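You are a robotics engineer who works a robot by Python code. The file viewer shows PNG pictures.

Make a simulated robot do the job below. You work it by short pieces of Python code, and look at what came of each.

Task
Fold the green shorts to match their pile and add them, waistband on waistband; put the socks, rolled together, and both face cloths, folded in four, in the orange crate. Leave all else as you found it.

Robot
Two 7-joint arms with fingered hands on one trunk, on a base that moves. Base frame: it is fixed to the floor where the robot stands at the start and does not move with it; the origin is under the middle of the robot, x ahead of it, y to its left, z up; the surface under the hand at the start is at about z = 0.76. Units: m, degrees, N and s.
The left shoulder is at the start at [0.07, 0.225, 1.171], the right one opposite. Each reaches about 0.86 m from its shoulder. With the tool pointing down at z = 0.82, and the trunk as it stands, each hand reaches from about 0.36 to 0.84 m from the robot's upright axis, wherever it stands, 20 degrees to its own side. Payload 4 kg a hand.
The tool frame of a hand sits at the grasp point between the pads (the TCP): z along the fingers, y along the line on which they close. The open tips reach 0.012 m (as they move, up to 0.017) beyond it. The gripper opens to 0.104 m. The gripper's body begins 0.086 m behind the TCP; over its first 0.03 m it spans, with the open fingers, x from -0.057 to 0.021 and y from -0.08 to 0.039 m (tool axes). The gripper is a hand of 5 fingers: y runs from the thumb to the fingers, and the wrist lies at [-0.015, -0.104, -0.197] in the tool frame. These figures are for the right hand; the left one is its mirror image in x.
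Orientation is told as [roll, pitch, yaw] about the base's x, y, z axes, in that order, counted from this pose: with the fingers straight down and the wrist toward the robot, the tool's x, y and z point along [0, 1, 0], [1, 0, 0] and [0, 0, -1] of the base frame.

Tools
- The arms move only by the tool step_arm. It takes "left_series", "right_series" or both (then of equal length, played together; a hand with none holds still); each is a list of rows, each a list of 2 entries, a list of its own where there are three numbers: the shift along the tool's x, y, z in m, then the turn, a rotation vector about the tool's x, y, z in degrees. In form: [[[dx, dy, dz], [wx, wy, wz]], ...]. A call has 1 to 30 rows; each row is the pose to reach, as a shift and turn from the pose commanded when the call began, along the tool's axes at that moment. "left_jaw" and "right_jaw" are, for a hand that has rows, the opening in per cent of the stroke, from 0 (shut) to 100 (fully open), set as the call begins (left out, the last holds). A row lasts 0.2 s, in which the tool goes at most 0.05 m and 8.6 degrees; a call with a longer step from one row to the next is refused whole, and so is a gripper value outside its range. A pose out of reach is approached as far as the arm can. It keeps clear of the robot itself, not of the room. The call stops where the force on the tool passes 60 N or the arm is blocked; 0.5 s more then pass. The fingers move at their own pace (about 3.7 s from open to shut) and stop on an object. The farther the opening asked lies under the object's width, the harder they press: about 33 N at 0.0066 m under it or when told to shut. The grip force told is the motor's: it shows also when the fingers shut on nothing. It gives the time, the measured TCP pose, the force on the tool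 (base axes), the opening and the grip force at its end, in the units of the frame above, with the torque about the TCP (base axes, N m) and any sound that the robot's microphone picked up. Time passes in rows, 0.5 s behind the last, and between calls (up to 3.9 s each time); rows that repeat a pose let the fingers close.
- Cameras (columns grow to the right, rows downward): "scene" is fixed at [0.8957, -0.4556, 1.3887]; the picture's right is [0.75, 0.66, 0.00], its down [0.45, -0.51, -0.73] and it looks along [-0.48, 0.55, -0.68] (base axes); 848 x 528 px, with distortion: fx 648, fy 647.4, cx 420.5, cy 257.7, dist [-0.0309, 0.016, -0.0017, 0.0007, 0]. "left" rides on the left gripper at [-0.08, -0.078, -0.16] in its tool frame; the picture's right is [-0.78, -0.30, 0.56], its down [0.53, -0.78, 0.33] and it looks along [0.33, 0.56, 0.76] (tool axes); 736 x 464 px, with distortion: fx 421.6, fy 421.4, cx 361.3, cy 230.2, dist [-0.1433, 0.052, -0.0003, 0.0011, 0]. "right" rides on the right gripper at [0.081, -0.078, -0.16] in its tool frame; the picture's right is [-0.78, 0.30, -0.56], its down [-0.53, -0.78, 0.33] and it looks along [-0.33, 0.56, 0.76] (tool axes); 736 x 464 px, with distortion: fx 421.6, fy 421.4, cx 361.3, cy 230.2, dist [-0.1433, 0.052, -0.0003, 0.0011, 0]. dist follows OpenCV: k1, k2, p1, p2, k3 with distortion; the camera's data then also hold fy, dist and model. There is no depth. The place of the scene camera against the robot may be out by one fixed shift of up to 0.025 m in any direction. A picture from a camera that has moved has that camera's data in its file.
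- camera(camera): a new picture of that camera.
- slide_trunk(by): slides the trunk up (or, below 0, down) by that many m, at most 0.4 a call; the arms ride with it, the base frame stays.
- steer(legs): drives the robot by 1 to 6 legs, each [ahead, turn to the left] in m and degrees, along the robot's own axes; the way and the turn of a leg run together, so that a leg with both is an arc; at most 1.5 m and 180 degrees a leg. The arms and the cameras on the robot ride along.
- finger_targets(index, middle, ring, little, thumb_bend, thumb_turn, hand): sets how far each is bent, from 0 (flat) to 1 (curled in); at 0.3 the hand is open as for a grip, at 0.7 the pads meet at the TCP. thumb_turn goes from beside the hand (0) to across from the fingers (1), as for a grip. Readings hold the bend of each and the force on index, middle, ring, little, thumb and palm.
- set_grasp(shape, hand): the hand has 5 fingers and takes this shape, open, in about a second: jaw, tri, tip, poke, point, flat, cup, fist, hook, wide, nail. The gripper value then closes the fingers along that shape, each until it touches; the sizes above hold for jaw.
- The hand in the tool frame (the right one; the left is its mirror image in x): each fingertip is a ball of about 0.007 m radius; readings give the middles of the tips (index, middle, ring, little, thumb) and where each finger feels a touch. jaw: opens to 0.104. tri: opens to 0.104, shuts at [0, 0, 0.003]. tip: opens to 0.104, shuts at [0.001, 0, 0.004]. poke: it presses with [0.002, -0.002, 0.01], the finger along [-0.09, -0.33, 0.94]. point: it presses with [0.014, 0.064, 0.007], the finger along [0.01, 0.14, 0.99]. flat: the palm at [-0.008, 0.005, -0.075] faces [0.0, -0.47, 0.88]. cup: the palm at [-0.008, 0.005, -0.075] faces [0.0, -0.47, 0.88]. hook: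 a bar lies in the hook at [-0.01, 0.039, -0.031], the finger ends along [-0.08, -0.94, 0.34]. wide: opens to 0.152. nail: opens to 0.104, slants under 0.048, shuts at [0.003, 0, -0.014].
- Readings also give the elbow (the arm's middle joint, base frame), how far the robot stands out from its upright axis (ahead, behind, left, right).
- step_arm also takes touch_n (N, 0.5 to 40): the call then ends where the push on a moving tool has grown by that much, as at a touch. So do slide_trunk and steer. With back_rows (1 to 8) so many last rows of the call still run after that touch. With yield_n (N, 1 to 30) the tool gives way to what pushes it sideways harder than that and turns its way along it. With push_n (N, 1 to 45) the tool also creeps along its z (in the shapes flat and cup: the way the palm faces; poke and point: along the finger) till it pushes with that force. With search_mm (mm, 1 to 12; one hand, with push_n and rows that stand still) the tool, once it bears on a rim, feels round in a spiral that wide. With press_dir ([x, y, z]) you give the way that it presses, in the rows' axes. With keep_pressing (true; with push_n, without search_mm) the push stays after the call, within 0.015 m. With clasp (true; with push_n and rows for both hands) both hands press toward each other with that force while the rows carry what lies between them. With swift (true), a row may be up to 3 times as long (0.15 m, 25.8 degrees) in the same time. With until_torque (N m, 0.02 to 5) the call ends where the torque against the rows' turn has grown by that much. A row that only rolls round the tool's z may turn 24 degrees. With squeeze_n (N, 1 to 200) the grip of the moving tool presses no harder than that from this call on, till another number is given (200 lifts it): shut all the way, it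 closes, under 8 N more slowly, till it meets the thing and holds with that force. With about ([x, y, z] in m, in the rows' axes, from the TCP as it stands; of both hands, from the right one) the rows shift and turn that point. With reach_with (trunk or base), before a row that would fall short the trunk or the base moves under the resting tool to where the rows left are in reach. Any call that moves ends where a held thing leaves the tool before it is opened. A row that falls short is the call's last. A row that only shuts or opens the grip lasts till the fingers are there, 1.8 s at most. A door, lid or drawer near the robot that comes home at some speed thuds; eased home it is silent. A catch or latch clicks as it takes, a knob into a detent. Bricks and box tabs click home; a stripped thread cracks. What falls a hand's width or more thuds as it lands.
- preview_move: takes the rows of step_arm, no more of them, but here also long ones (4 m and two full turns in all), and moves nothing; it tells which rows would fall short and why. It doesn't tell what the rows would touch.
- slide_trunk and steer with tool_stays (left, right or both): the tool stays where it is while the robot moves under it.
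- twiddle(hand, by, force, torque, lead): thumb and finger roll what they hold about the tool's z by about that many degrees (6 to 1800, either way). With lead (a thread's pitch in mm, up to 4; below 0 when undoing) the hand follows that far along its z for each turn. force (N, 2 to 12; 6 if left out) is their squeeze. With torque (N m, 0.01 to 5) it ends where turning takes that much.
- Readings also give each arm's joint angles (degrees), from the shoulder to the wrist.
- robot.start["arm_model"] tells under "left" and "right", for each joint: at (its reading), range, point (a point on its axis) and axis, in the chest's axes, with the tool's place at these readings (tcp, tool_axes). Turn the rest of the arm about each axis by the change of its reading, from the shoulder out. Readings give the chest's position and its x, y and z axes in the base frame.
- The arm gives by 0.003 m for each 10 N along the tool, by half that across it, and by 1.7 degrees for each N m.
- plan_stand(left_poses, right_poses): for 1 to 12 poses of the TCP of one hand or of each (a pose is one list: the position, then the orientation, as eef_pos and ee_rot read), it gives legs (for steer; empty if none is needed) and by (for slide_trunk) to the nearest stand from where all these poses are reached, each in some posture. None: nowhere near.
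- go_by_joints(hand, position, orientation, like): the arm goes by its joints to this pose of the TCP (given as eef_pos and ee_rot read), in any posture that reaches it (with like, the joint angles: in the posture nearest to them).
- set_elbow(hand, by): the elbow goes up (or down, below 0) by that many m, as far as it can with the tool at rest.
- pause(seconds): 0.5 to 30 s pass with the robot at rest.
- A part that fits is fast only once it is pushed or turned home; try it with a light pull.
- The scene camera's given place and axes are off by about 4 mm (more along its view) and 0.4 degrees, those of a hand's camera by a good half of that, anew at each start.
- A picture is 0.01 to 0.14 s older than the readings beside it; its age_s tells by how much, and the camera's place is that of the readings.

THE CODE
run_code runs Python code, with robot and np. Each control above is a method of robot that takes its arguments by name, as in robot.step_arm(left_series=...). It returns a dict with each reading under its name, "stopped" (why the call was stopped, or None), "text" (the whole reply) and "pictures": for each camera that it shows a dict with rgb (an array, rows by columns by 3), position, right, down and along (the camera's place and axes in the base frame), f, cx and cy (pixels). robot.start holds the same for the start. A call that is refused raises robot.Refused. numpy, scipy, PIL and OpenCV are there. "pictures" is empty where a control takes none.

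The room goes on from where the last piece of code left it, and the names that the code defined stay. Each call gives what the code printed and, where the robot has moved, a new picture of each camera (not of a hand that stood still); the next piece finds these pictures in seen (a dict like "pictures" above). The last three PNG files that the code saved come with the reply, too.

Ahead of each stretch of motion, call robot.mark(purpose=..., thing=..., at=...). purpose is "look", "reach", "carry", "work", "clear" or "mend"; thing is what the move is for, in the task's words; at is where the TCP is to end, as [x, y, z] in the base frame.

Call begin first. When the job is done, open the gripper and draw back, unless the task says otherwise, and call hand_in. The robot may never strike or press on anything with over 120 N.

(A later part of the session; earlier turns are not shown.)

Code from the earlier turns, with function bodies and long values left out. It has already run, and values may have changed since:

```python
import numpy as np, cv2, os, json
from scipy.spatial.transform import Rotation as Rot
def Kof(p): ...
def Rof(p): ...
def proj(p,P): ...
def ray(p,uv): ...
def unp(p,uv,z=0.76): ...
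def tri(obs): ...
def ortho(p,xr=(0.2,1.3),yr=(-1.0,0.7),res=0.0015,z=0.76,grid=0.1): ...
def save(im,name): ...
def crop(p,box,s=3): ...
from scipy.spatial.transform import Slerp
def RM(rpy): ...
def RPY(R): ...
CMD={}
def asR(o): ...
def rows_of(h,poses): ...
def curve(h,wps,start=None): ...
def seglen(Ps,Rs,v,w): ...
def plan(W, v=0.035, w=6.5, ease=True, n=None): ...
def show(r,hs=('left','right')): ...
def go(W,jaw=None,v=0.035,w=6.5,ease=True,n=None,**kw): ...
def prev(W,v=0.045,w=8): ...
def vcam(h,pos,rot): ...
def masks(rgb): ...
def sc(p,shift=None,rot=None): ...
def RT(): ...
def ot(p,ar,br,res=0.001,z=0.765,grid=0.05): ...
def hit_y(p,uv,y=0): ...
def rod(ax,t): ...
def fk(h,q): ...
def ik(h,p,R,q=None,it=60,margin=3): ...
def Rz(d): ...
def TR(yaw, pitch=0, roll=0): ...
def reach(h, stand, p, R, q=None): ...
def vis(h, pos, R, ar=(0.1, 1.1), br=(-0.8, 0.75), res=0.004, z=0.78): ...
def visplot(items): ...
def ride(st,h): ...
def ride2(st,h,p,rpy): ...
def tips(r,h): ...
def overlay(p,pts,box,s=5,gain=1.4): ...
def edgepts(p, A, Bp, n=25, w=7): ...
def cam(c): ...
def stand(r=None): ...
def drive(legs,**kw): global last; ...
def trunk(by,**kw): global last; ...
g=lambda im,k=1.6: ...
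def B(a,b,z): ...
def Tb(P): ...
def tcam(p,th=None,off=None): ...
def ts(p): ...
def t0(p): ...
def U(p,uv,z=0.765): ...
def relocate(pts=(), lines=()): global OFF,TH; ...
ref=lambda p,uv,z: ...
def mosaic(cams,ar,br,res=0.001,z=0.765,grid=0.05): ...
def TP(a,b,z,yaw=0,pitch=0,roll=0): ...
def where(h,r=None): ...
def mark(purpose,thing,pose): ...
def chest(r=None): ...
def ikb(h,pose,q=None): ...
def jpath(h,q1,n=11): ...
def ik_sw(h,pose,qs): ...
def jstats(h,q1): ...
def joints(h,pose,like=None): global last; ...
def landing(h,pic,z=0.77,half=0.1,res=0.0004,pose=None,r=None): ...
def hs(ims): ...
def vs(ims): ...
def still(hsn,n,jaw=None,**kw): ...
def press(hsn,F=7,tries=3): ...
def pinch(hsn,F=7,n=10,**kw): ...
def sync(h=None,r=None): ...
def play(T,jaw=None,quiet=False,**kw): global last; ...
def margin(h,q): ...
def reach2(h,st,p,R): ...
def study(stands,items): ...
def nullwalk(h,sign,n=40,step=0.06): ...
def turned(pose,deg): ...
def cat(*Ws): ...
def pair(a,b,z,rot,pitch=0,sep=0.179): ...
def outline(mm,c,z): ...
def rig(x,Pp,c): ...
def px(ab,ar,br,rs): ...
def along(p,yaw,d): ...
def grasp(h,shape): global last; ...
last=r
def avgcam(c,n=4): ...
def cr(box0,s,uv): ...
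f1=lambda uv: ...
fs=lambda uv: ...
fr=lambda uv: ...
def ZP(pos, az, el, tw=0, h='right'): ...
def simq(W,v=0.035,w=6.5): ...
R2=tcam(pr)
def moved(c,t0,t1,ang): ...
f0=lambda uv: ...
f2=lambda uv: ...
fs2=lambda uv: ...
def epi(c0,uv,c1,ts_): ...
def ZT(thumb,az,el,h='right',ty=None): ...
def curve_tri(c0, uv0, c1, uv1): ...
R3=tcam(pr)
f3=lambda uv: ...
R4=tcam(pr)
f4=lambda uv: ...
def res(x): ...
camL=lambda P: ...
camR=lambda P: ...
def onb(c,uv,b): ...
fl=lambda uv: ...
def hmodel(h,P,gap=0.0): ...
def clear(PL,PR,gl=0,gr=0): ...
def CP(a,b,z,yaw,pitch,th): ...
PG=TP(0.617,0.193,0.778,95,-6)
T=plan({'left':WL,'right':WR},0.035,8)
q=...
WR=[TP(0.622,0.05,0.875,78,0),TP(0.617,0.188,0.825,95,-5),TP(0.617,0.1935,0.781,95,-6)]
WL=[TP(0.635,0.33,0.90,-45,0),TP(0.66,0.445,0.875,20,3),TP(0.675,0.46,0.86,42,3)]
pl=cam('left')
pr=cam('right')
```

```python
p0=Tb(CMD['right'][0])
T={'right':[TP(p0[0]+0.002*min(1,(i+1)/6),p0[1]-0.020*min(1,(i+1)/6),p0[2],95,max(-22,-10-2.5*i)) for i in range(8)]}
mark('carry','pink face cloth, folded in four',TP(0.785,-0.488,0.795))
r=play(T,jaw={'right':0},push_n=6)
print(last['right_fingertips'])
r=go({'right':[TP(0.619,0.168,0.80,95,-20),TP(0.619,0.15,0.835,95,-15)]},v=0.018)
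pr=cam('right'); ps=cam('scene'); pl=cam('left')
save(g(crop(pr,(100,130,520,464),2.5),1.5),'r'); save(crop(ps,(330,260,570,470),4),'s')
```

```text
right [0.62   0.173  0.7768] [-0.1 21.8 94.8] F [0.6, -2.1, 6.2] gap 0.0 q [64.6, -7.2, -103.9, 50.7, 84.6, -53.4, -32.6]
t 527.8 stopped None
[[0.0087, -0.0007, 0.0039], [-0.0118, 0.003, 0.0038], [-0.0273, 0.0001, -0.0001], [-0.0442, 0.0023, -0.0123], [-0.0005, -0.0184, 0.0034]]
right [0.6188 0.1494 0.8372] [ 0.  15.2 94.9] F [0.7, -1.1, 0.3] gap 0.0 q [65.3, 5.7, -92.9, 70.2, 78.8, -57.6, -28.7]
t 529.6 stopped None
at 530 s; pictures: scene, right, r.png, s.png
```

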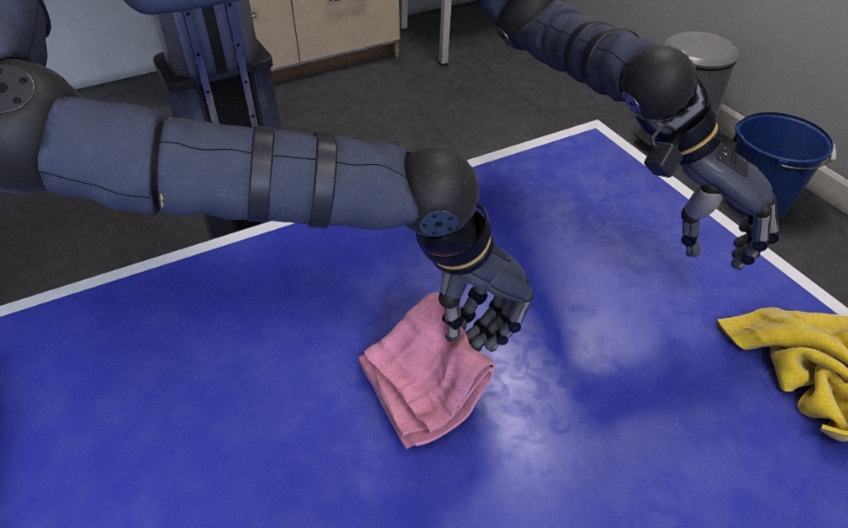

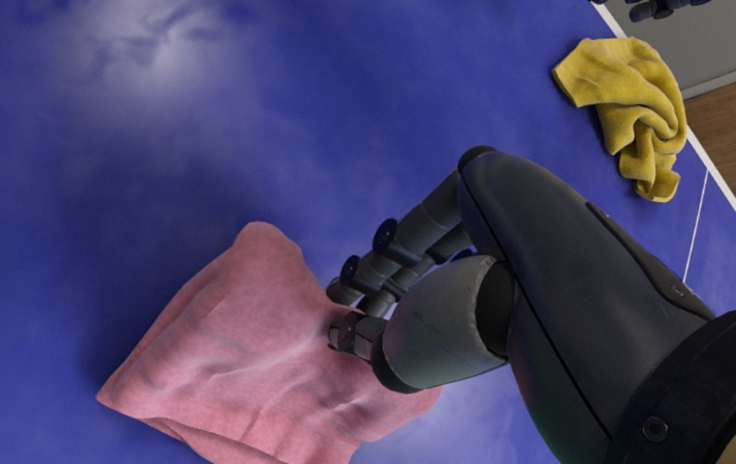

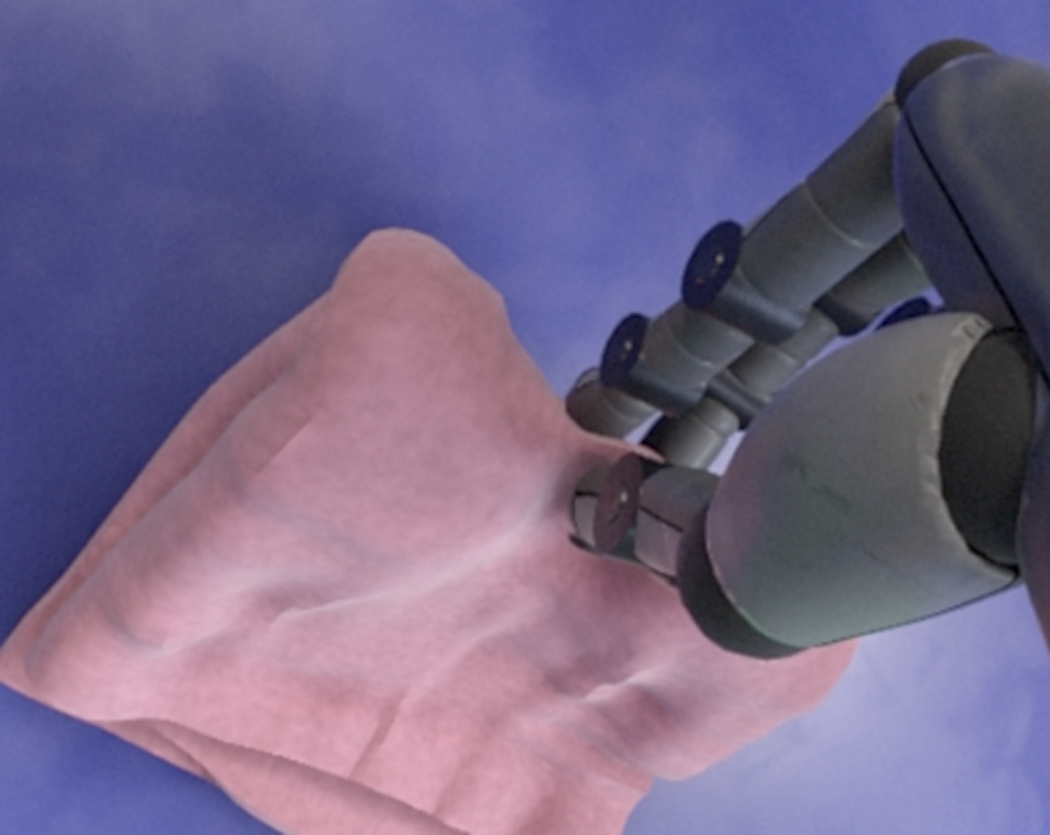

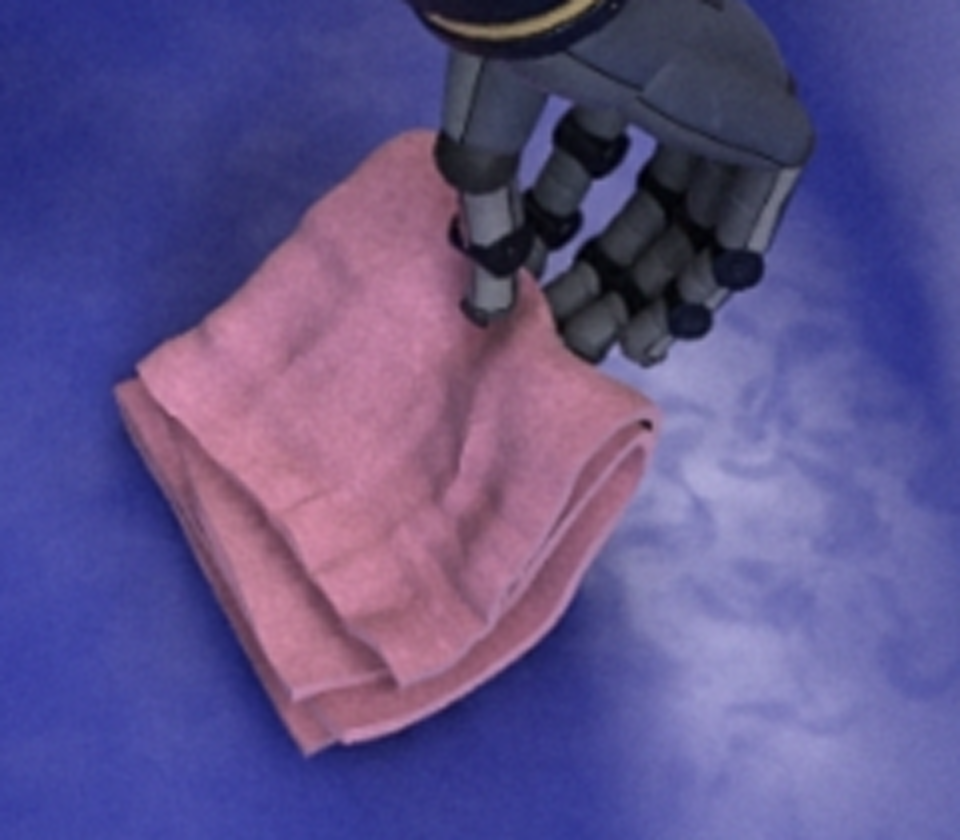

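```python
r=go({'right':[TP(0.622,0.10,0.90,92,-10),TP(0.64,0.03,0.955,75,-4)]},v=0.025)
ps=cam('scene'); pr=cam('right'); pl=cam('left')
save(crop(ps,(270,200,510,440),4),'s')
```

```text
right [0.6401 0.0304 0.9544] [ 0.3  3.9 75.2] F [1.3, -1.1, 1.5] gap 0.0 q [70.4, 35.4, -83.8, 99.8, 79.4, -54.9, -10.5]
t 532.0 stopped None
at 533 s; pictures: scene, right, s.png
```

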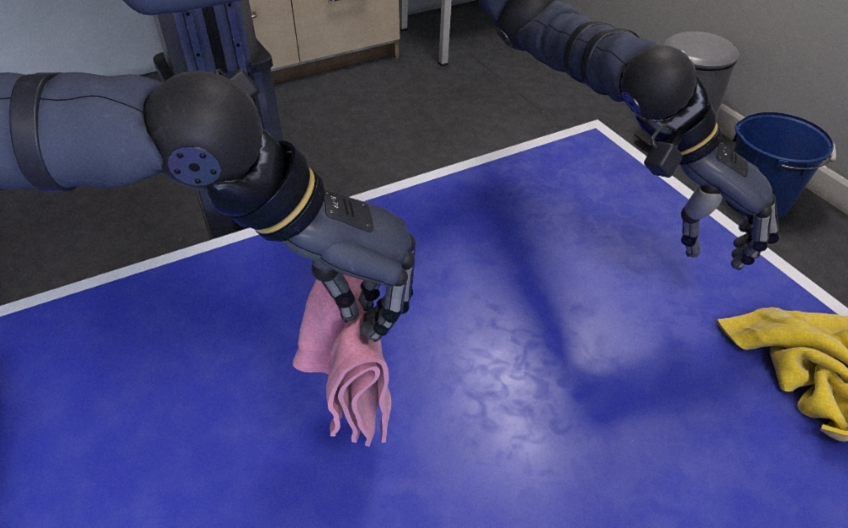

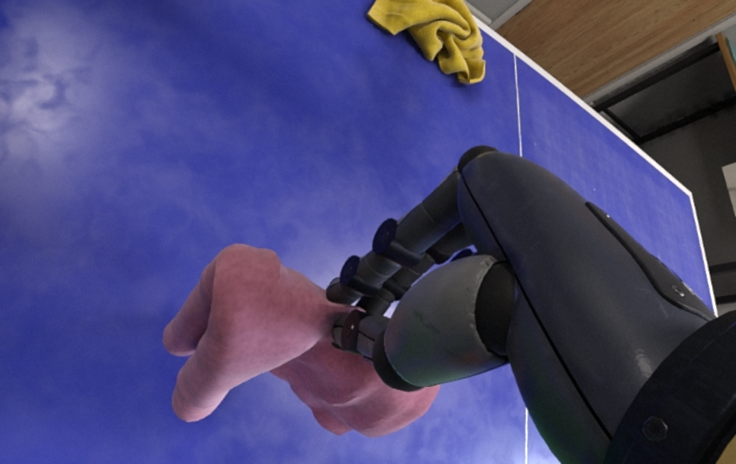

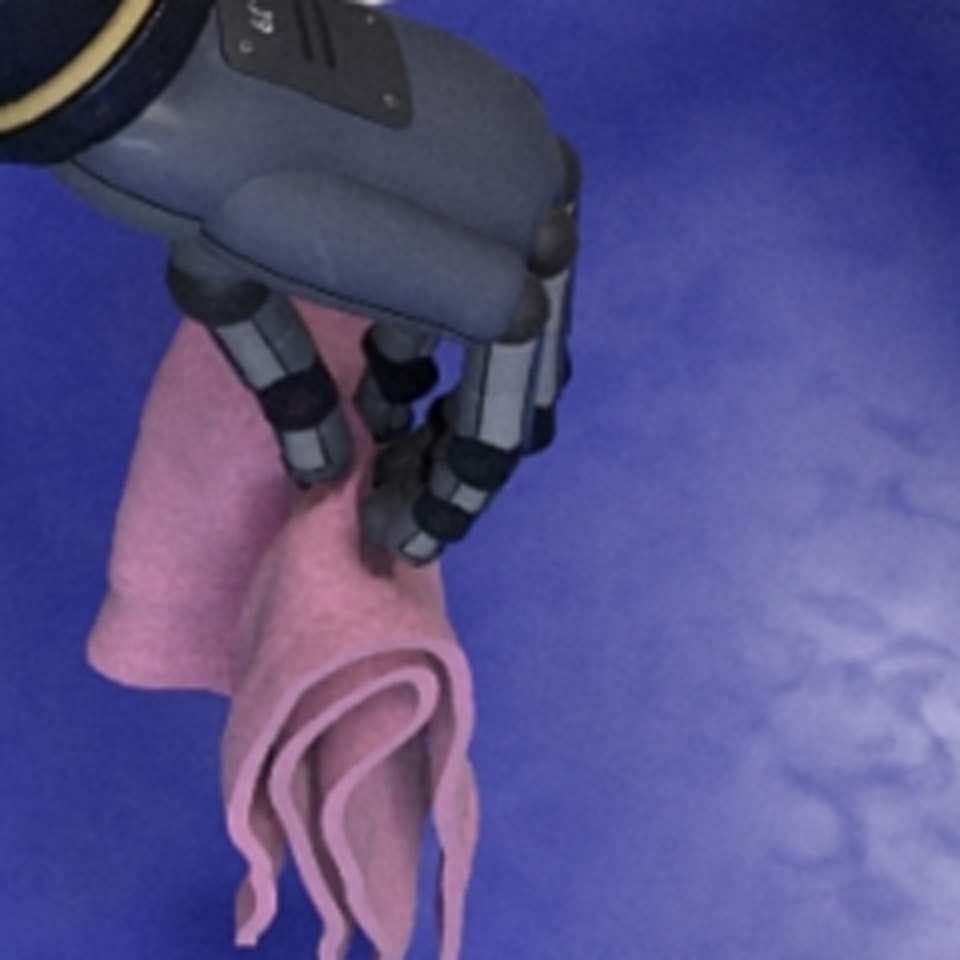

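```python
W=[TP(0.685,-0.15,0.985,42,-2),TP(0.705,-0.35,0.992,14,0),TP(0.695,-0.488,0.985,0,0)]
simq({'right':W},0.035,6.5)
r=prev({'right':W})
if 'fall short' not in r['text']:
    r=go({'right':W},v=0.035)
    pr=cam('right'); save(ot(pr,(0.58,0.90),(-0.72,-0.34),0.0005,0.837),'o')
```

```text
right 0 [0.644 0.02  0.957] [ 70.  37. -84. 101.  79. -55.  -9.] 0.0
right 3 [ 0.667 -0.066  0.975] [ 71.  50. -81. 105.  76. -53.   0.] 0.0
right 6 [ 0.687 -0.16   0.986] [ 70.  61. -79. 106.  74. -51.   9.] 0.0
right 9 [ 0.7   -0.257  0.99 ] [ 68.  71. -78. 103.  75. -48.  11.] 0.0
right 12 [ 0.705 -0.355  0.992] [ 67.  78. -77.  98.  77. -45.  12.] 0.0
right 15 [ 0.7   -0.452  0.988] [ 66.  83. -78.  88.  83. -42.   7.] 0.0
right 17 [ 0.695 -0.488  0.985] [ 65.  84. -78.  84.  86. -41.   5.] 0.0
every row is in reach
right fingertips at the last pose, as now bent (base frame): [[0.513, -0.684, 0.982], [0.509, -0.701, 0.98], [0.499, -0.715, 0.986], [0.496, -0.73, 0.998], [0.496, -0.688, 0.983]]
right [ 0.6948 -0.4883  0.985 ] [-0.1 -0.4  0. ] F [-0.2, -1.4, 0.8] gap 0.0 q [62.1, 83.7, -74.4, 84.4, 85.1, -40.4, 4.7]
t 537.4 stopped None
at 538 s; pictures: scene, right, o.png
```

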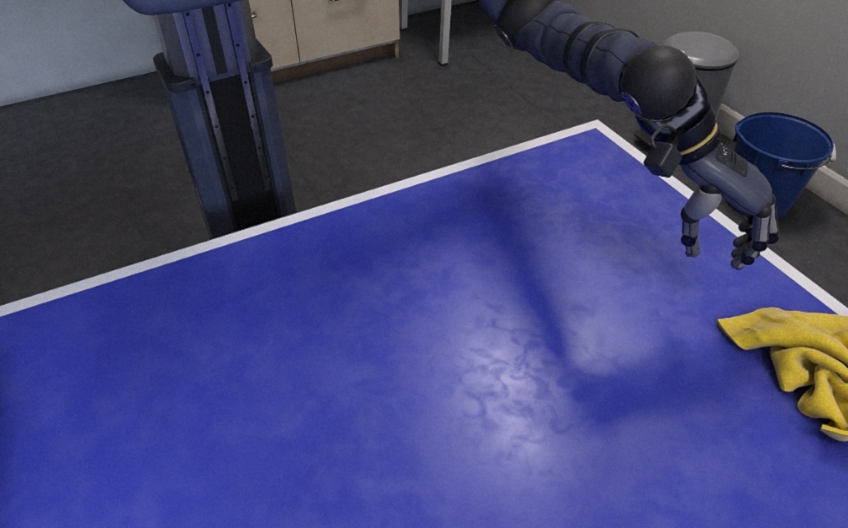

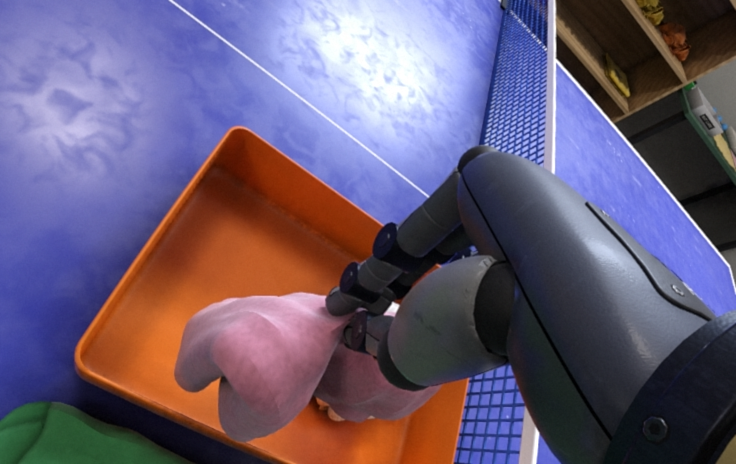

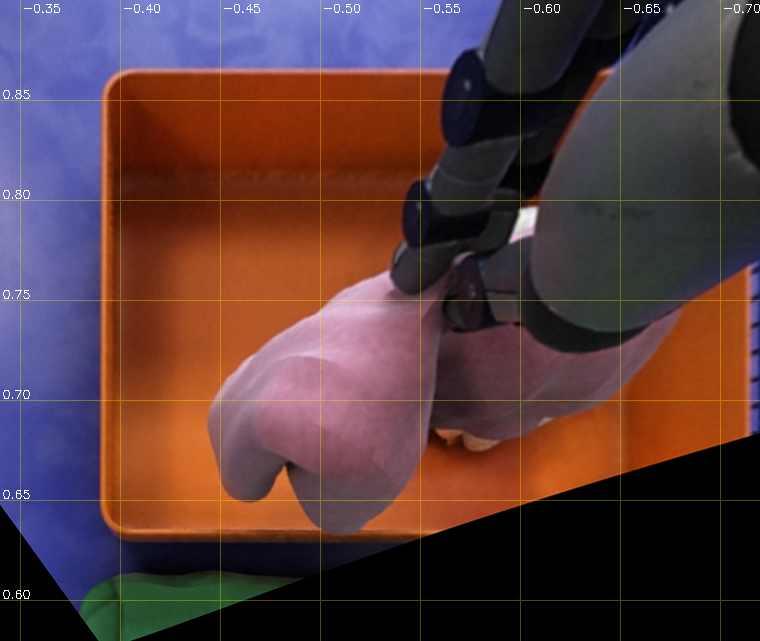

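```python
W=[TP(0.722,-0.480,0.955,0,0),TP(0.728,-0.480,0.895,0,0),TP(0.757,-0.481,0.842,0,0),TP(0.793,-0.482,0.802,0,2)]
simq({'right':W},0.018,6.5)
r=prev({'right':W})
if 'fall short' not in r['text']:
    r=go({'right':W},v=0.018,touch_n=None) if False else go({'right':W},v=0.018)
    pr=cam('right'); save(ot(pr,(0.58,0.90),(-0.72,-0.34),0.0005,0.78),'o')
```

```text
right 0 [ 0.7   -0.487  0.981] [ 62.  83. -74.  83.  85. -40.   5.] 0.0
right 3 [ 0.724 -0.48   0.943] [ 60.  76. -76.  76.  84. -37.   4.] 0.0
right 6 [ 0.729 -0.48   0.889] [ 56.  71. -77.  70.  86. -31.   1.] 0.0
right 9 [ 0.756 -0.481  0.843] [ 54.  62. -76.  55.  93. -28. -10.] 0.0
right 12 [ 0.788 -0.482  0.806] [ 52.  50. -70.  36. 103. -28. -28.] 0.0
right 13 [ 0.793 -0.482  0.802] [ 52.  48. -68.  32. 105. -29. -32.] 0.0
every row is in reach
right fingertips at the last pose, as now bent (base frame): [[0.602, -0.709, 0.799], [0.605, -0.729, 0.795], [0.593, -0.741, 0.802], [0.589, -0.757, 0.814], [0.59, -0.72, 0.8]]
right [ 0.7923 -0.4813  0.8031] [ 0.2 -1.5  0.2] F [-0.5, -0.6, 2.4] gap 0.0 q [52.1, 47.8, -68.9, 31.8, 105.6, -29.4, -32.4]
t 542.0 stopped None
at 542 s; pictures: scene, right, o.png
```

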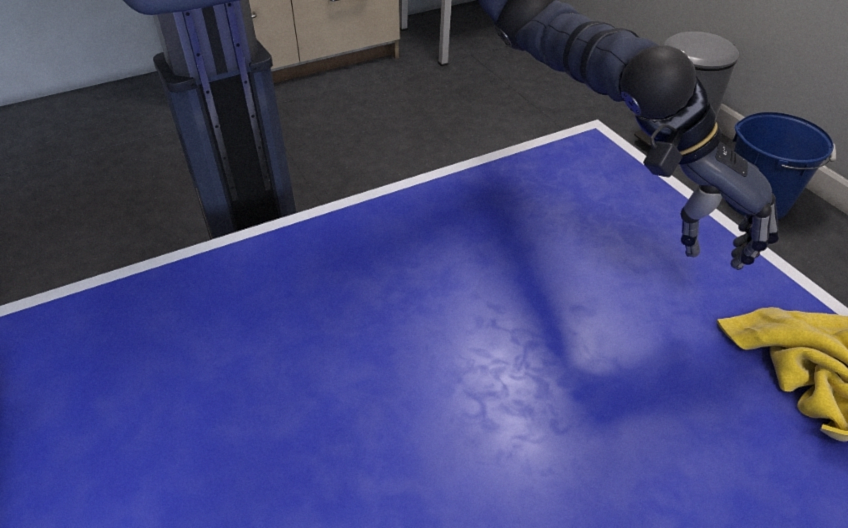

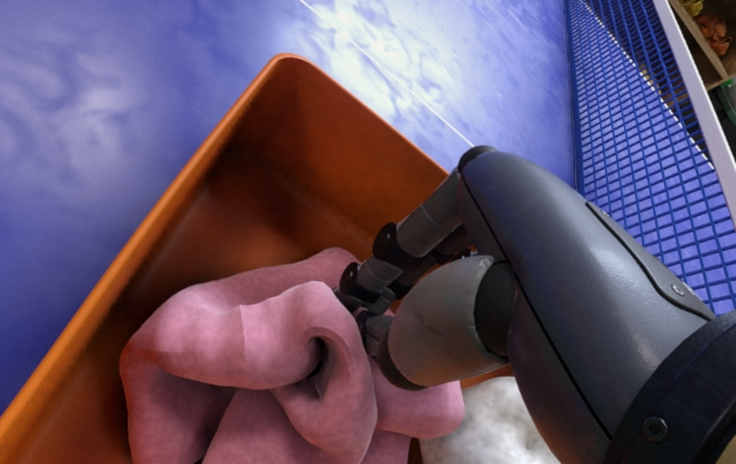

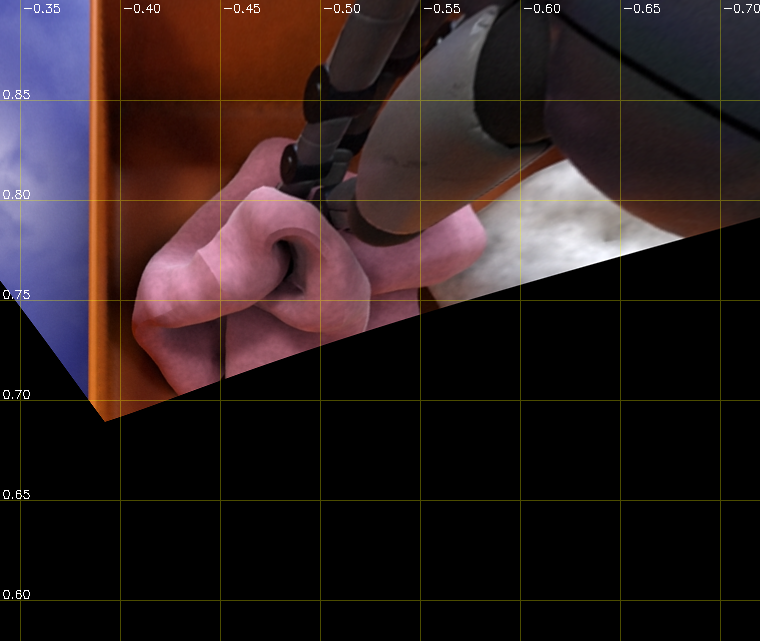

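```python
pr=cam('right'); RC1=tcam(pr)
save(g(crop(pr,(100,220,500,464),2.8),1.4),'r')
```

```text
at 542 s; pictures: r.png
```

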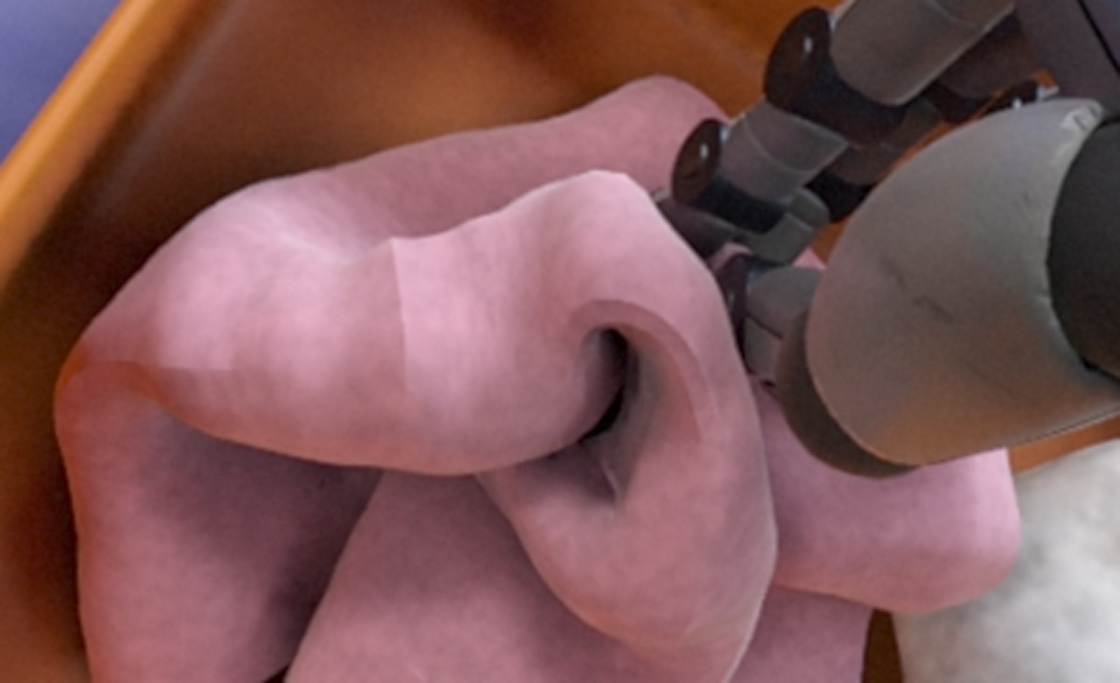

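```python
def handcam(P,ref=None,refP=None):
    ref=ref or RC1; refP=refP or (Tb(last['right_eef_pos']),RT().T@RM(last['right_ee_rot']))
    p,R=P; q=dict(ref); q['position']=p+R@(refP[1].T@(ref['position']-refP[0]))
    for k in ('right','down','along'): q[k]=R@(refP[1].T@ref[k])
    return q
Ph=(np.array([0.6401,0.0304,0.9544]),TR(75.2,-3.9)); Rh_=handcam(Ph); Sh=ts(ps)
Y=TR(75.2,0)
for nm,a_,b_ in [('crease1 top half',(297,366),(188,420)),('far l4',(333,435),(340,433)),('far l3',(353,442),(325,425)),('far top',(372,362),(437,395))]:
    X,e=tri([(Sh,a_),(Rh_,b_)]); print(nm,X.round(3),e,(Y.T@(X-Ph[0])).round(3))
for u in [(333,435),(353,442),(367,445),(384,441)]:
    print(u,[(Y.T@(unp(Sh,u,z)[0]-Ph[0])).round(3).tolist() for z in (0.83,0.815,0.80)])
for u in [(188,420),(172,353)]:
    print(u,[(Y.T@(unp(Rh_,u,z)[0]-Ph[0])).round(3).tolist() for z in (0.85,0.83,0.815)])
```

```text
crease1 top half [ 0.599 -0.031  0.859] [0.0026, 0.0026] [ 0.024 -0.069  0.096]
far l4 [ 0.693 -0.028  0.866] [0.0018, 0.0018] [-0.066 -0.042  0.088]
far l3 [ 0.695 -0.018  0.845] [0.0087, 0.0087] [-0.065 -0.033  0.109]
far top [0.698 0.007 0.953] [0.0092, 0.0092] [-0.062 -0.008  0.002]
(333, 435) [[-0.044, -0.042, 0.124], [-0.034, -0.042, 0.139], [-0.025, -0.043, 0.154]]
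(353, 442) [[-0.055, -0.024, 0.124], [-0.046, -0.024, 0.139], [-0.037, -0.024, 0.154]]
(367, 445) [[-0.061, -0.011, 0.124], [-0.052, -0.011, 0.139], [-0.044, -0.011, 0.154]]
(384, 441) [[-0.06, 0.005, 0.124], [-0.052, 0.006, 0.139], [-0.043, 0.007, 0.154]]
(188, 420) [[0.022, -0.072, 0.104], [0.017, -0.073, 0.124], [0.014, -0.073, 0.139]]
(172, 353) [[0.048, -0.043, 0.104], [0.046, -0.041, 0.124], [0.044, -0.039, 0.139]]
at 542 s; pictures: none, as the robot has not moved
```

```python
W=[TP(0.765,-0.481,0.86,0,-3),TP(0.725,-0.482,0.93,0,-10),TP(0.70,-0.482,0.975,0,-15)]
W2=[TP(0.65,-0.482,0.985,0,-22),TP(0.622,-0.482,0.972,0,-25),TP(0.63,-0.482,0.953,0,-25),TP(0.70,-0.482,0.905,0,-20),TP(0.738,-0.482,0.858,0,-12),TP(0.768,-0.482,0.824,0,-4),TP(0.797,-0.482,0.803,0,3)]
simq({'right':W+W2},0.022,6.5)
mark('mend','pink face cloth, folded in four',W2[-1])
r=go({'right':W},v=0.022)
pr=cam('right')
```

```text
right 0 [ 0.789 -0.481  0.81 ] [ 53.  50. -71.  35. 104. -30. -29.] 0.0
right 3 [ 0.763 -0.481  0.864] [ 59.  61. -79.  53.  93. -35.  -9.] 0.0
right 6 [ 0.731 -0.482  0.92 ] [ 65.  69. -80.  65.  88. -46.  -2.] 0.0
right 9 [ 0.699 -0.482  0.976] [ 72.  73. -79.  71.  87. -60.   1.] 0.0
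right 12 [ 0.632 -0.482  0.981] [ 72.  80. -81.  81.  88. -68.   3.] 0.0
right 15 [ 0.651 -0.482  0.935] [ 69.  75. -83.  74.  88. -62.   2.] 0.0
right 18 [ 0.706 -0.482  0.898] [ 66.  65. -82.  60.  90. -55.  -4.] 0.0
right 21 [ 0.747 -0.482  0.847] [ 60.  59. -80.  50.  94. -40. -11.] 0.0
right 24 [ 0.79  -0.482  0.807] [ 53.  49. -71.  34. 105. -29. -30.] 0.0
right 25 [ 0.797 -0.482  0.803] [ 52.  47. -69.  31. 108. -28. -34.] 0.0
right [ 0.6992 -0.482   0.9736] [-0.  14.5 -0.4] F [1.9, -2.4, 1.5] gap 0.0 q [71.2, 73.7, -79.3, 72.3, 86.6, -58.9, 1.6]
t 544.8 stopped None
at 546 s; pictures: scene, right
```

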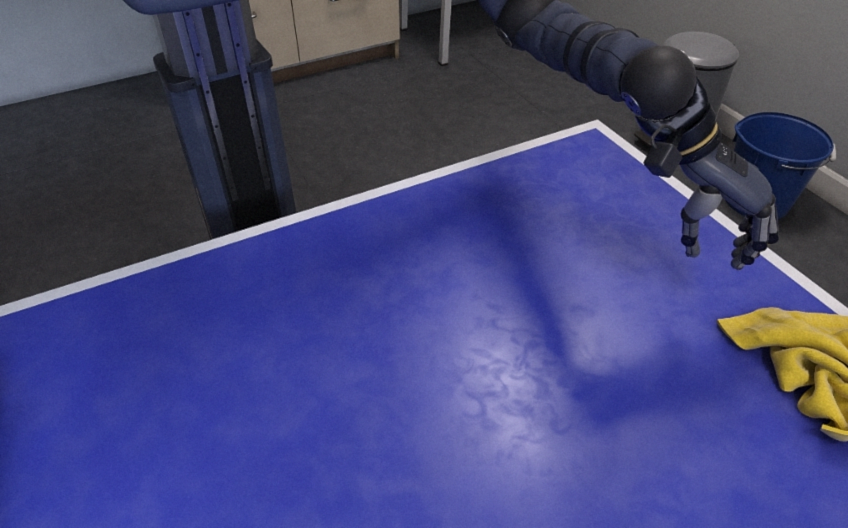

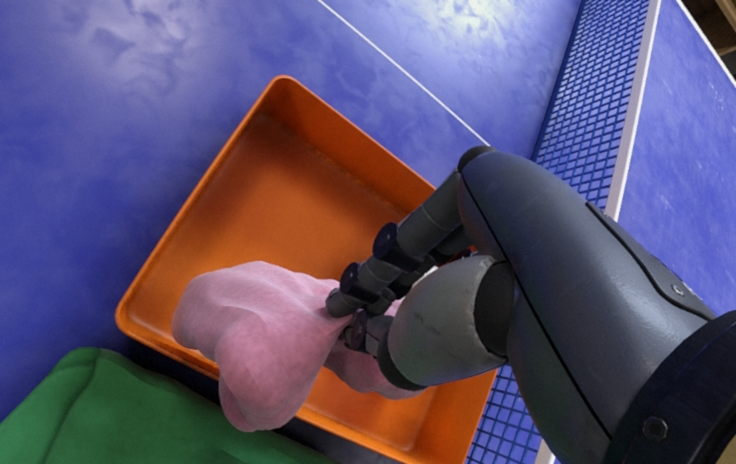

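```python
pr=cam('right'); RC2=tcam(pr)
save(g(crop(pr,(140,220,480,464),3),1.4),'r')
Pn=Tb(last['right_eef_pos'])
for u in [(245,430),(176,335),(400,398),(260,262)]:
    print(u,[(unp(RC2,u,z)[0]-Pn).round(3).tolist() for z in (0.95,0.90,0.87,0.85)])
```

```text
(245, 430) [[-0.07, 0.012, -0.024], [-0.079, -0.005, -0.074], [-0.084, -0.015, -0.104], [-0.088, -0.022, -0.124]]
(176, 335) [[-0.046, 0.061, -0.024], [-0.049, 0.055, -0.074], [-0.05, 0.052, -0.104], [-0.052, 0.05, -0.124]]
(400, 398) [[-0.025, -0.058, -0.024], [-0.023, -0.094, -0.074], [-0.021, -0.115, -0.104], [-0.02, -0.129, -0.124]]
(260, 262) [[0.001, 0.044, -0.024], [0.01, 0.035, -0.074], [0.015, 0.029, -0.104], [0.019, 0.025, -0.124]]
at 546 s; pictures: r.png
```

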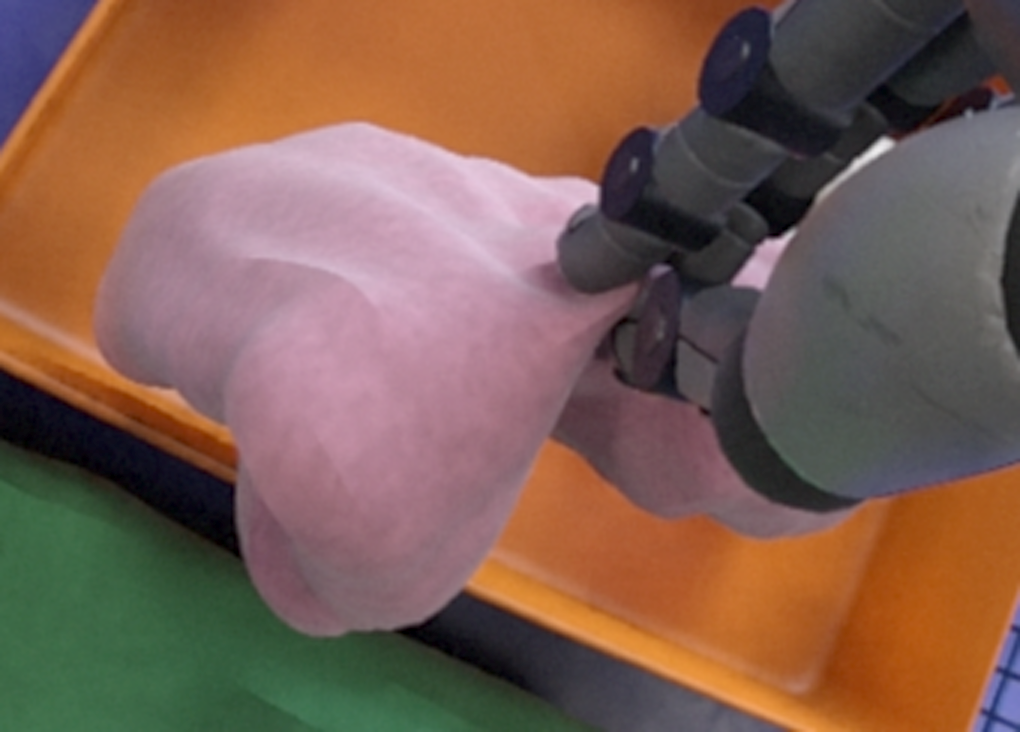

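```python
W2=[TP(0.65,-0.478,0.985,-10,-20),TP(0.612,-0.478,0.975,-20,-22),TP(0.620,-0.478,0.954,-22,-22),TP(0.675,-0.480,0.912,-16,-24),TP(0.722,-0.482,0.862,-5,-25)]
simq({'right':W2},0.02,6.5)
r=prev({'right':W2})
if 'fall short' not in r['text']:
    r=go({'right':W2},v=0.02)
    pr=cam('right'); save(g(crop(pr,(60,140,520,464),2.4),1.4),'r')
```

```text
right 0 [ 0.693 -0.481  0.977] [ 72.  75. -79.  74.  86. -60.   4.] 0.0
right 3 [ 0.641 -0.478  0.984] [ 72.  81. -80.  84.  83. -66.  19.] 0.0
right 6 [ 0.622 -0.478  0.952] [ 69.  82. -83.  86.  80. -63.  31.] 0.0
right 9 [ 0.668 -0.48   0.918] [ 68.  71. -83.  70.  84. -62.  20.] 0.0
right 12 [ 0.708 -0.481  0.878] [ 66.  59. -83.  50.  89. -60.   2.] 0.0
right 14 [ 0.722 -0.482  0.862] [ 65.  53. -82.  41.  91. -59.  -7.] 0.0
every row is in reach
right fingertips at the last pose, as now bent (base frame): [[0.535, -0.685, 0.861], [0.533, -0.704, 0.853], [0.524, -0.717, 0.862], [0.524, -0.734, 0.872], [0.523, -0.695, 0.864]]
right [ 0.7218 -0.4815  0.8612] [-0.1 25.5 -5. ] F [0.3, -1.2, 2.0] gap 0.0 q [65.6, 53.0, -82.2, 40.0, 91.1, -59.9, -6.9]
t 549.2 stopped None
at 550 s; pictures: scene, right, r.png
```

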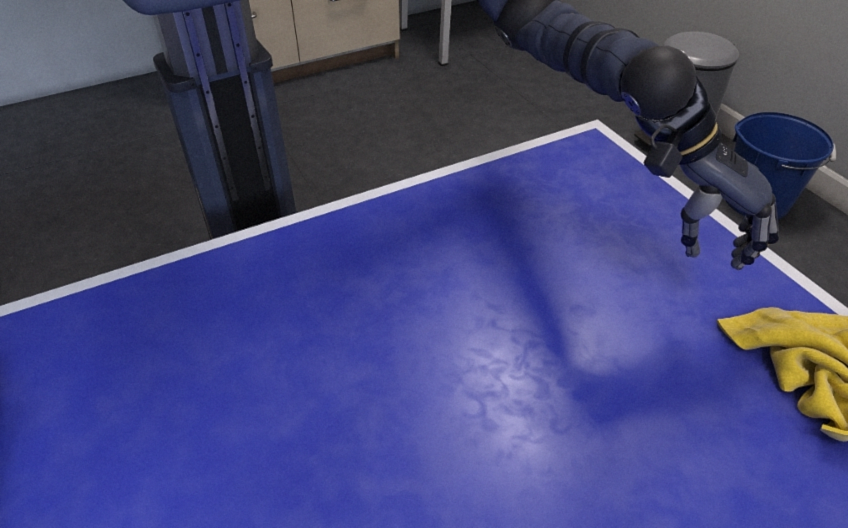

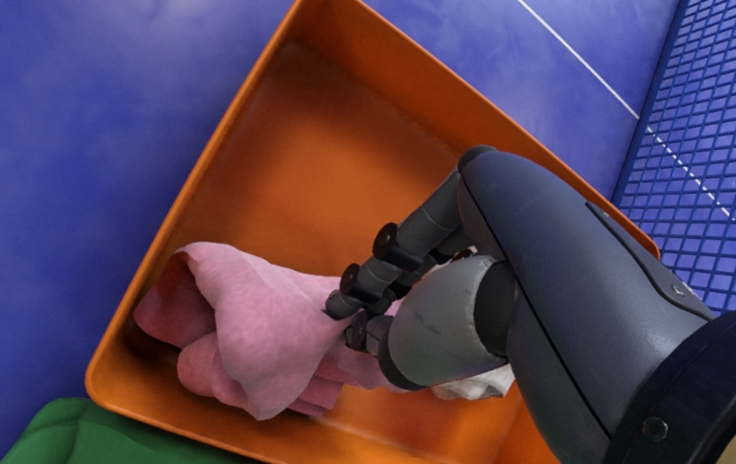

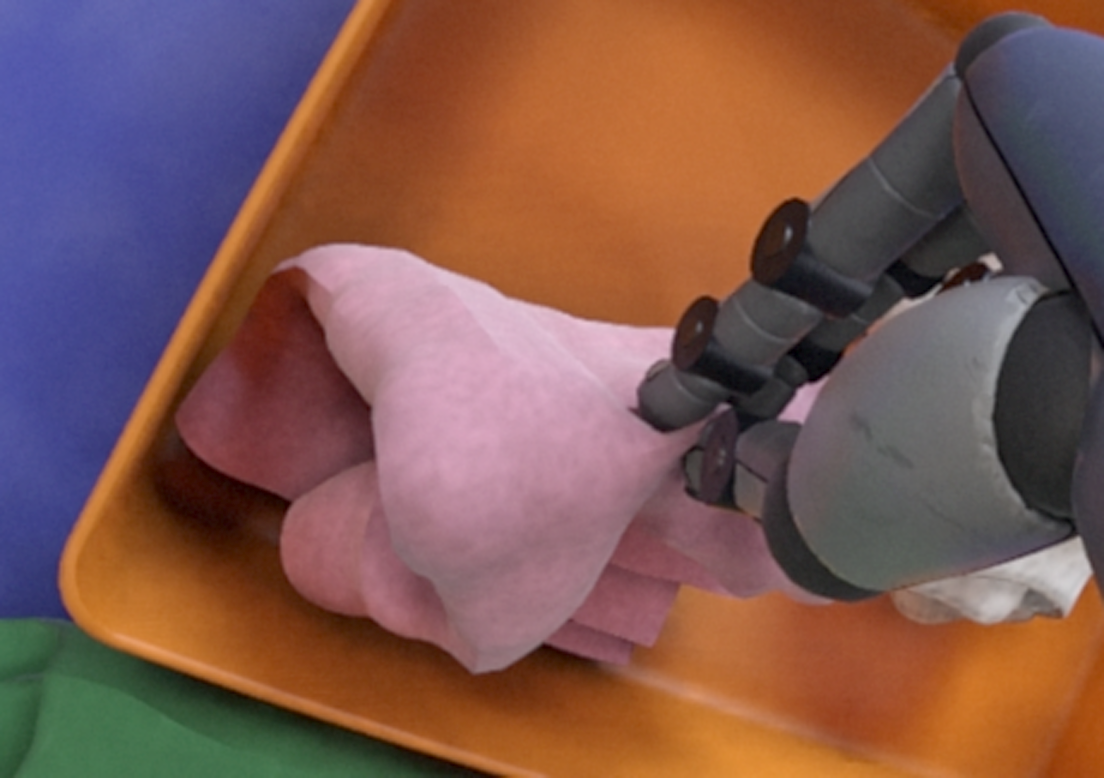

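```python
W2=[TP(0.765,-0.482,0.845,0,-10),TP(0.797,-0.482,0.818,2,0)]
simq({'right':W2},0.015,6.5)
r=go({'right':W2},v=0.015)
pr=cam('right'); save(g(crop(pr,(60,140,520,464),2.4),1.4),'r')
```

```text
right 0 [ 0.727 -0.482  0.86 ] [ 65.  53. -82.  40.  91. -58.  -8.] 0.0
right 3 [ 0.763 -0.482  0.846] [ 60.  54. -78.  41.  94. -44. -15.] 0.0
right 6 [ 0.794 -0.482  0.822] [ 55.  48. -70.  32. 103. -34. -31.] 0.0
right 7 [ 0.797 -0.482  0.818] [ 55.  47. -69.  30. 105. -33. -34.] 0.0
right [ 0.7972 -0.4826  0.8183] [-0.2  0.   1.7] F [-0.3, 1.2, 1.0] gap 0.0 q [54.2, 47.5, -67.8, 30.9, 102.6, -33.4, -32.5]
t 552.0 stopped None
at 552 s; pictures: scene, right, r.png
```

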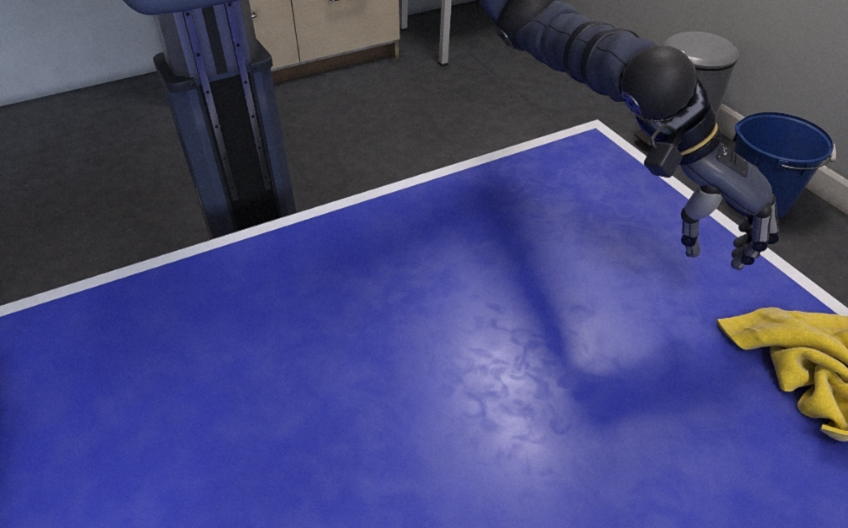

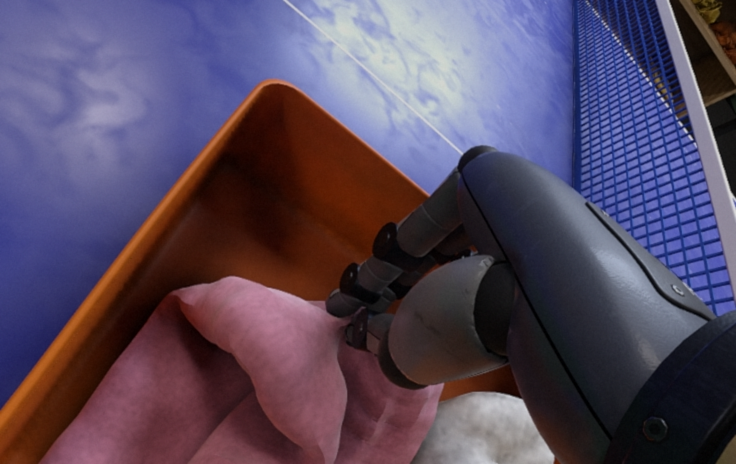

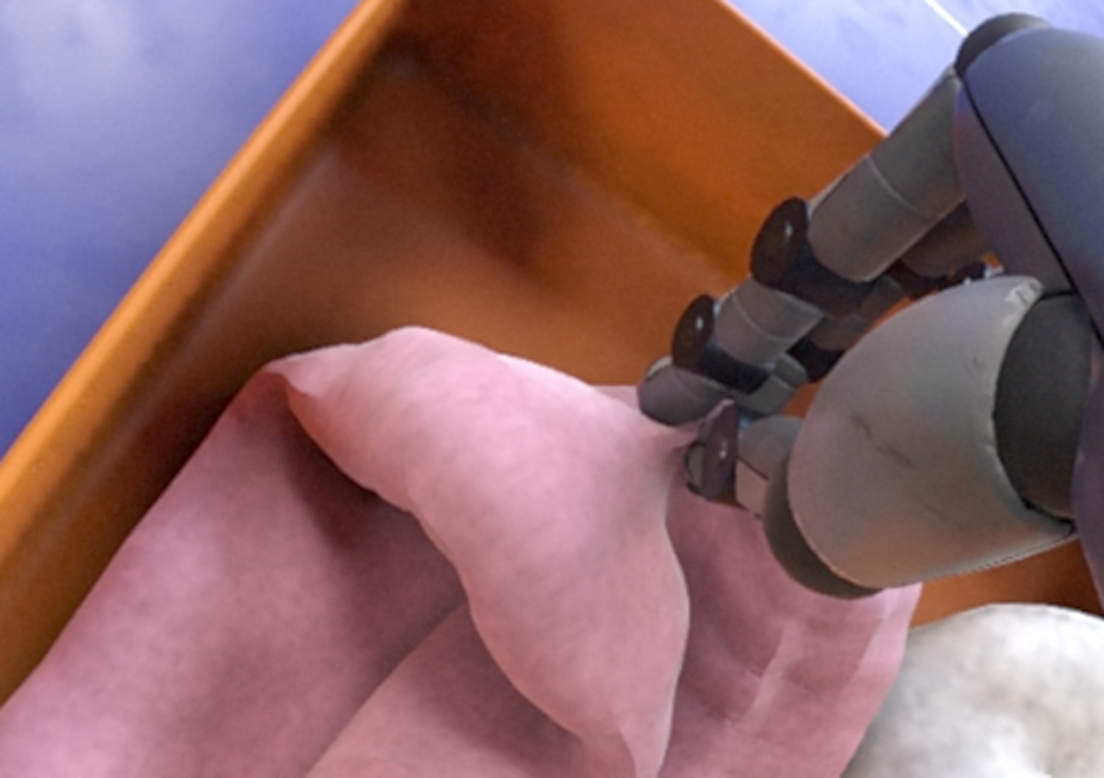

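```python
mark('clear','pink face cloth, folded in four',TP(0.72,-0.47,0.93))
r=still(['right'],5,jaw={'right':30})
r=go({'right':[TP(0.80,-0.482,0.85,2,2),TP(0.765,-0.50,0.90,4,-3),TP(0.71,-0.53,0.93,5,-10)]},v=0.025)
pr=cam('right'); RC3=tcam(pr); save(ot(pr,(0.62,0.88),(-0.70,-0.37),0.0004,0.78),'o')
```

```text
right [ 0.7969 -0.4828  0.8186] [-0.2  0.   1.7] F [-0.3, 1.1, 1.0] gap 0.0316 q [54.2, 47.6, -67.8, 31.0, 102.6, -33.4, -32.4]
t 553.7 stopped None
right [ 0.7098 -0.5305  0.9296] [-0.   9.6  5.2] F [1.5, -0.4, 0.5] gap 0.0316 q [62.2, 70.6, -74.1, 58.0, 97.5, -50.3, -20.6]
t 555.9 stopped None
at 556 s; pictures: scene, right, o.png
```

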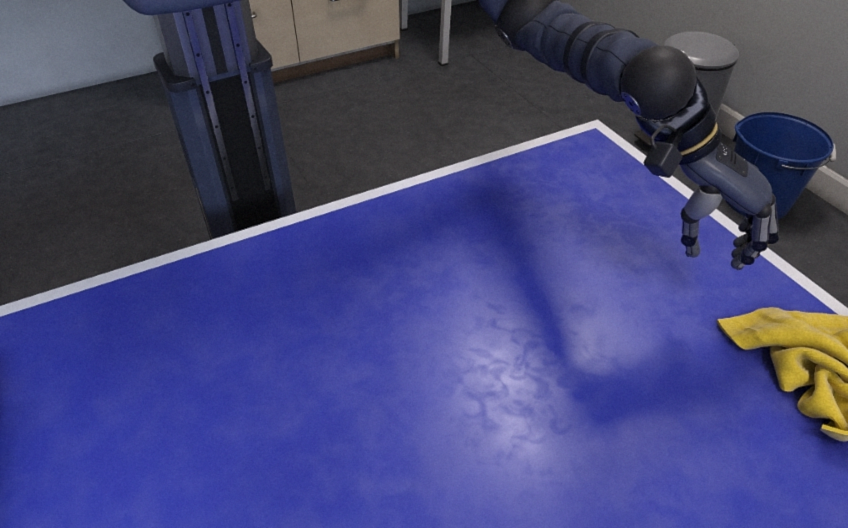

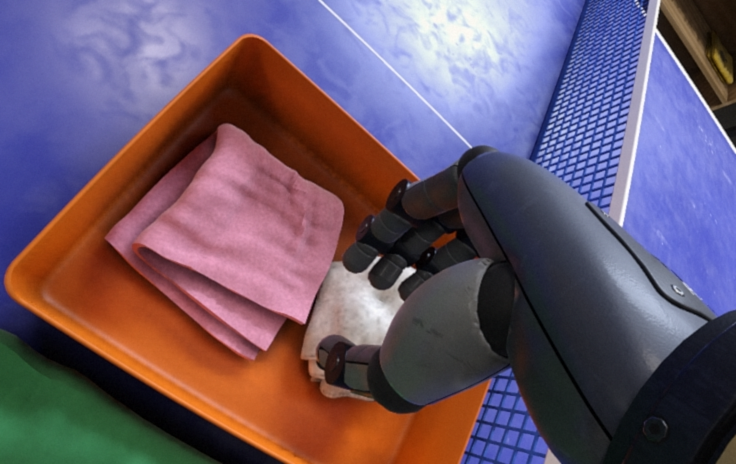

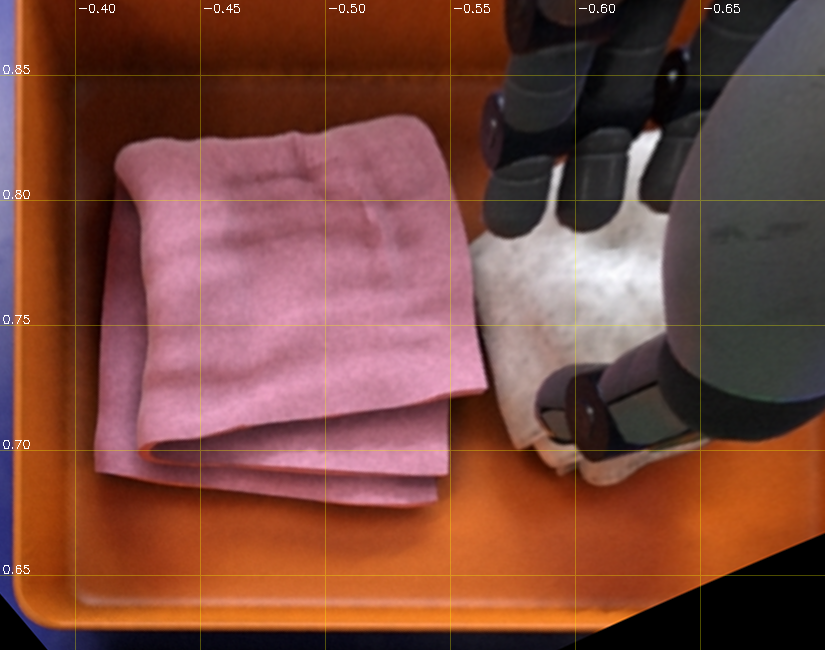

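```python
mark('mend','pink face cloth, folded in four',TP(0.697,-0.506,0.795))
r=go({'right':[TP(0.727,-0.521,0.83,0,-15),TP(0.728,-0.520,0.801,0,-15)]},v=0.025)
r=still(['right'],5,push_n=4); print(Tb(tips(last,'right')).round(3))
pr=cam('right'); save(g(crop(pr,(60,140,520,464),2.4),1.4),'r')
```

```text
right [ 0.7272 -0.5191  0.8013] [ 0.  15.3  0. ] F [0.4, -0.4, 1.1] gap 0.0316 q [56.5, 48.2, -74.4, 24.4, 102.3, -46.7, -31.0]
t 558.0 stopped None
right [ 0.7268 -0.5191  0.7989] [-0.  15.3 -0.1] F [-0.4, -0.5, 3.0] gap 0.0316 q [56.3, 47.9, -74.2, 23.9, 102.5, -46.6, -31.4]
t 559.3 stopped None
[[ 0.748 -0.513  0.789]
 [ 0.748 -0.53   0.789]
 [ 0.749 -0.546  0.794]
 [ 0.754 -0.561  0.804]
 [ 0.702 -0.519  0.802]]
at 559 s; pictures: scene, right, r.png
```

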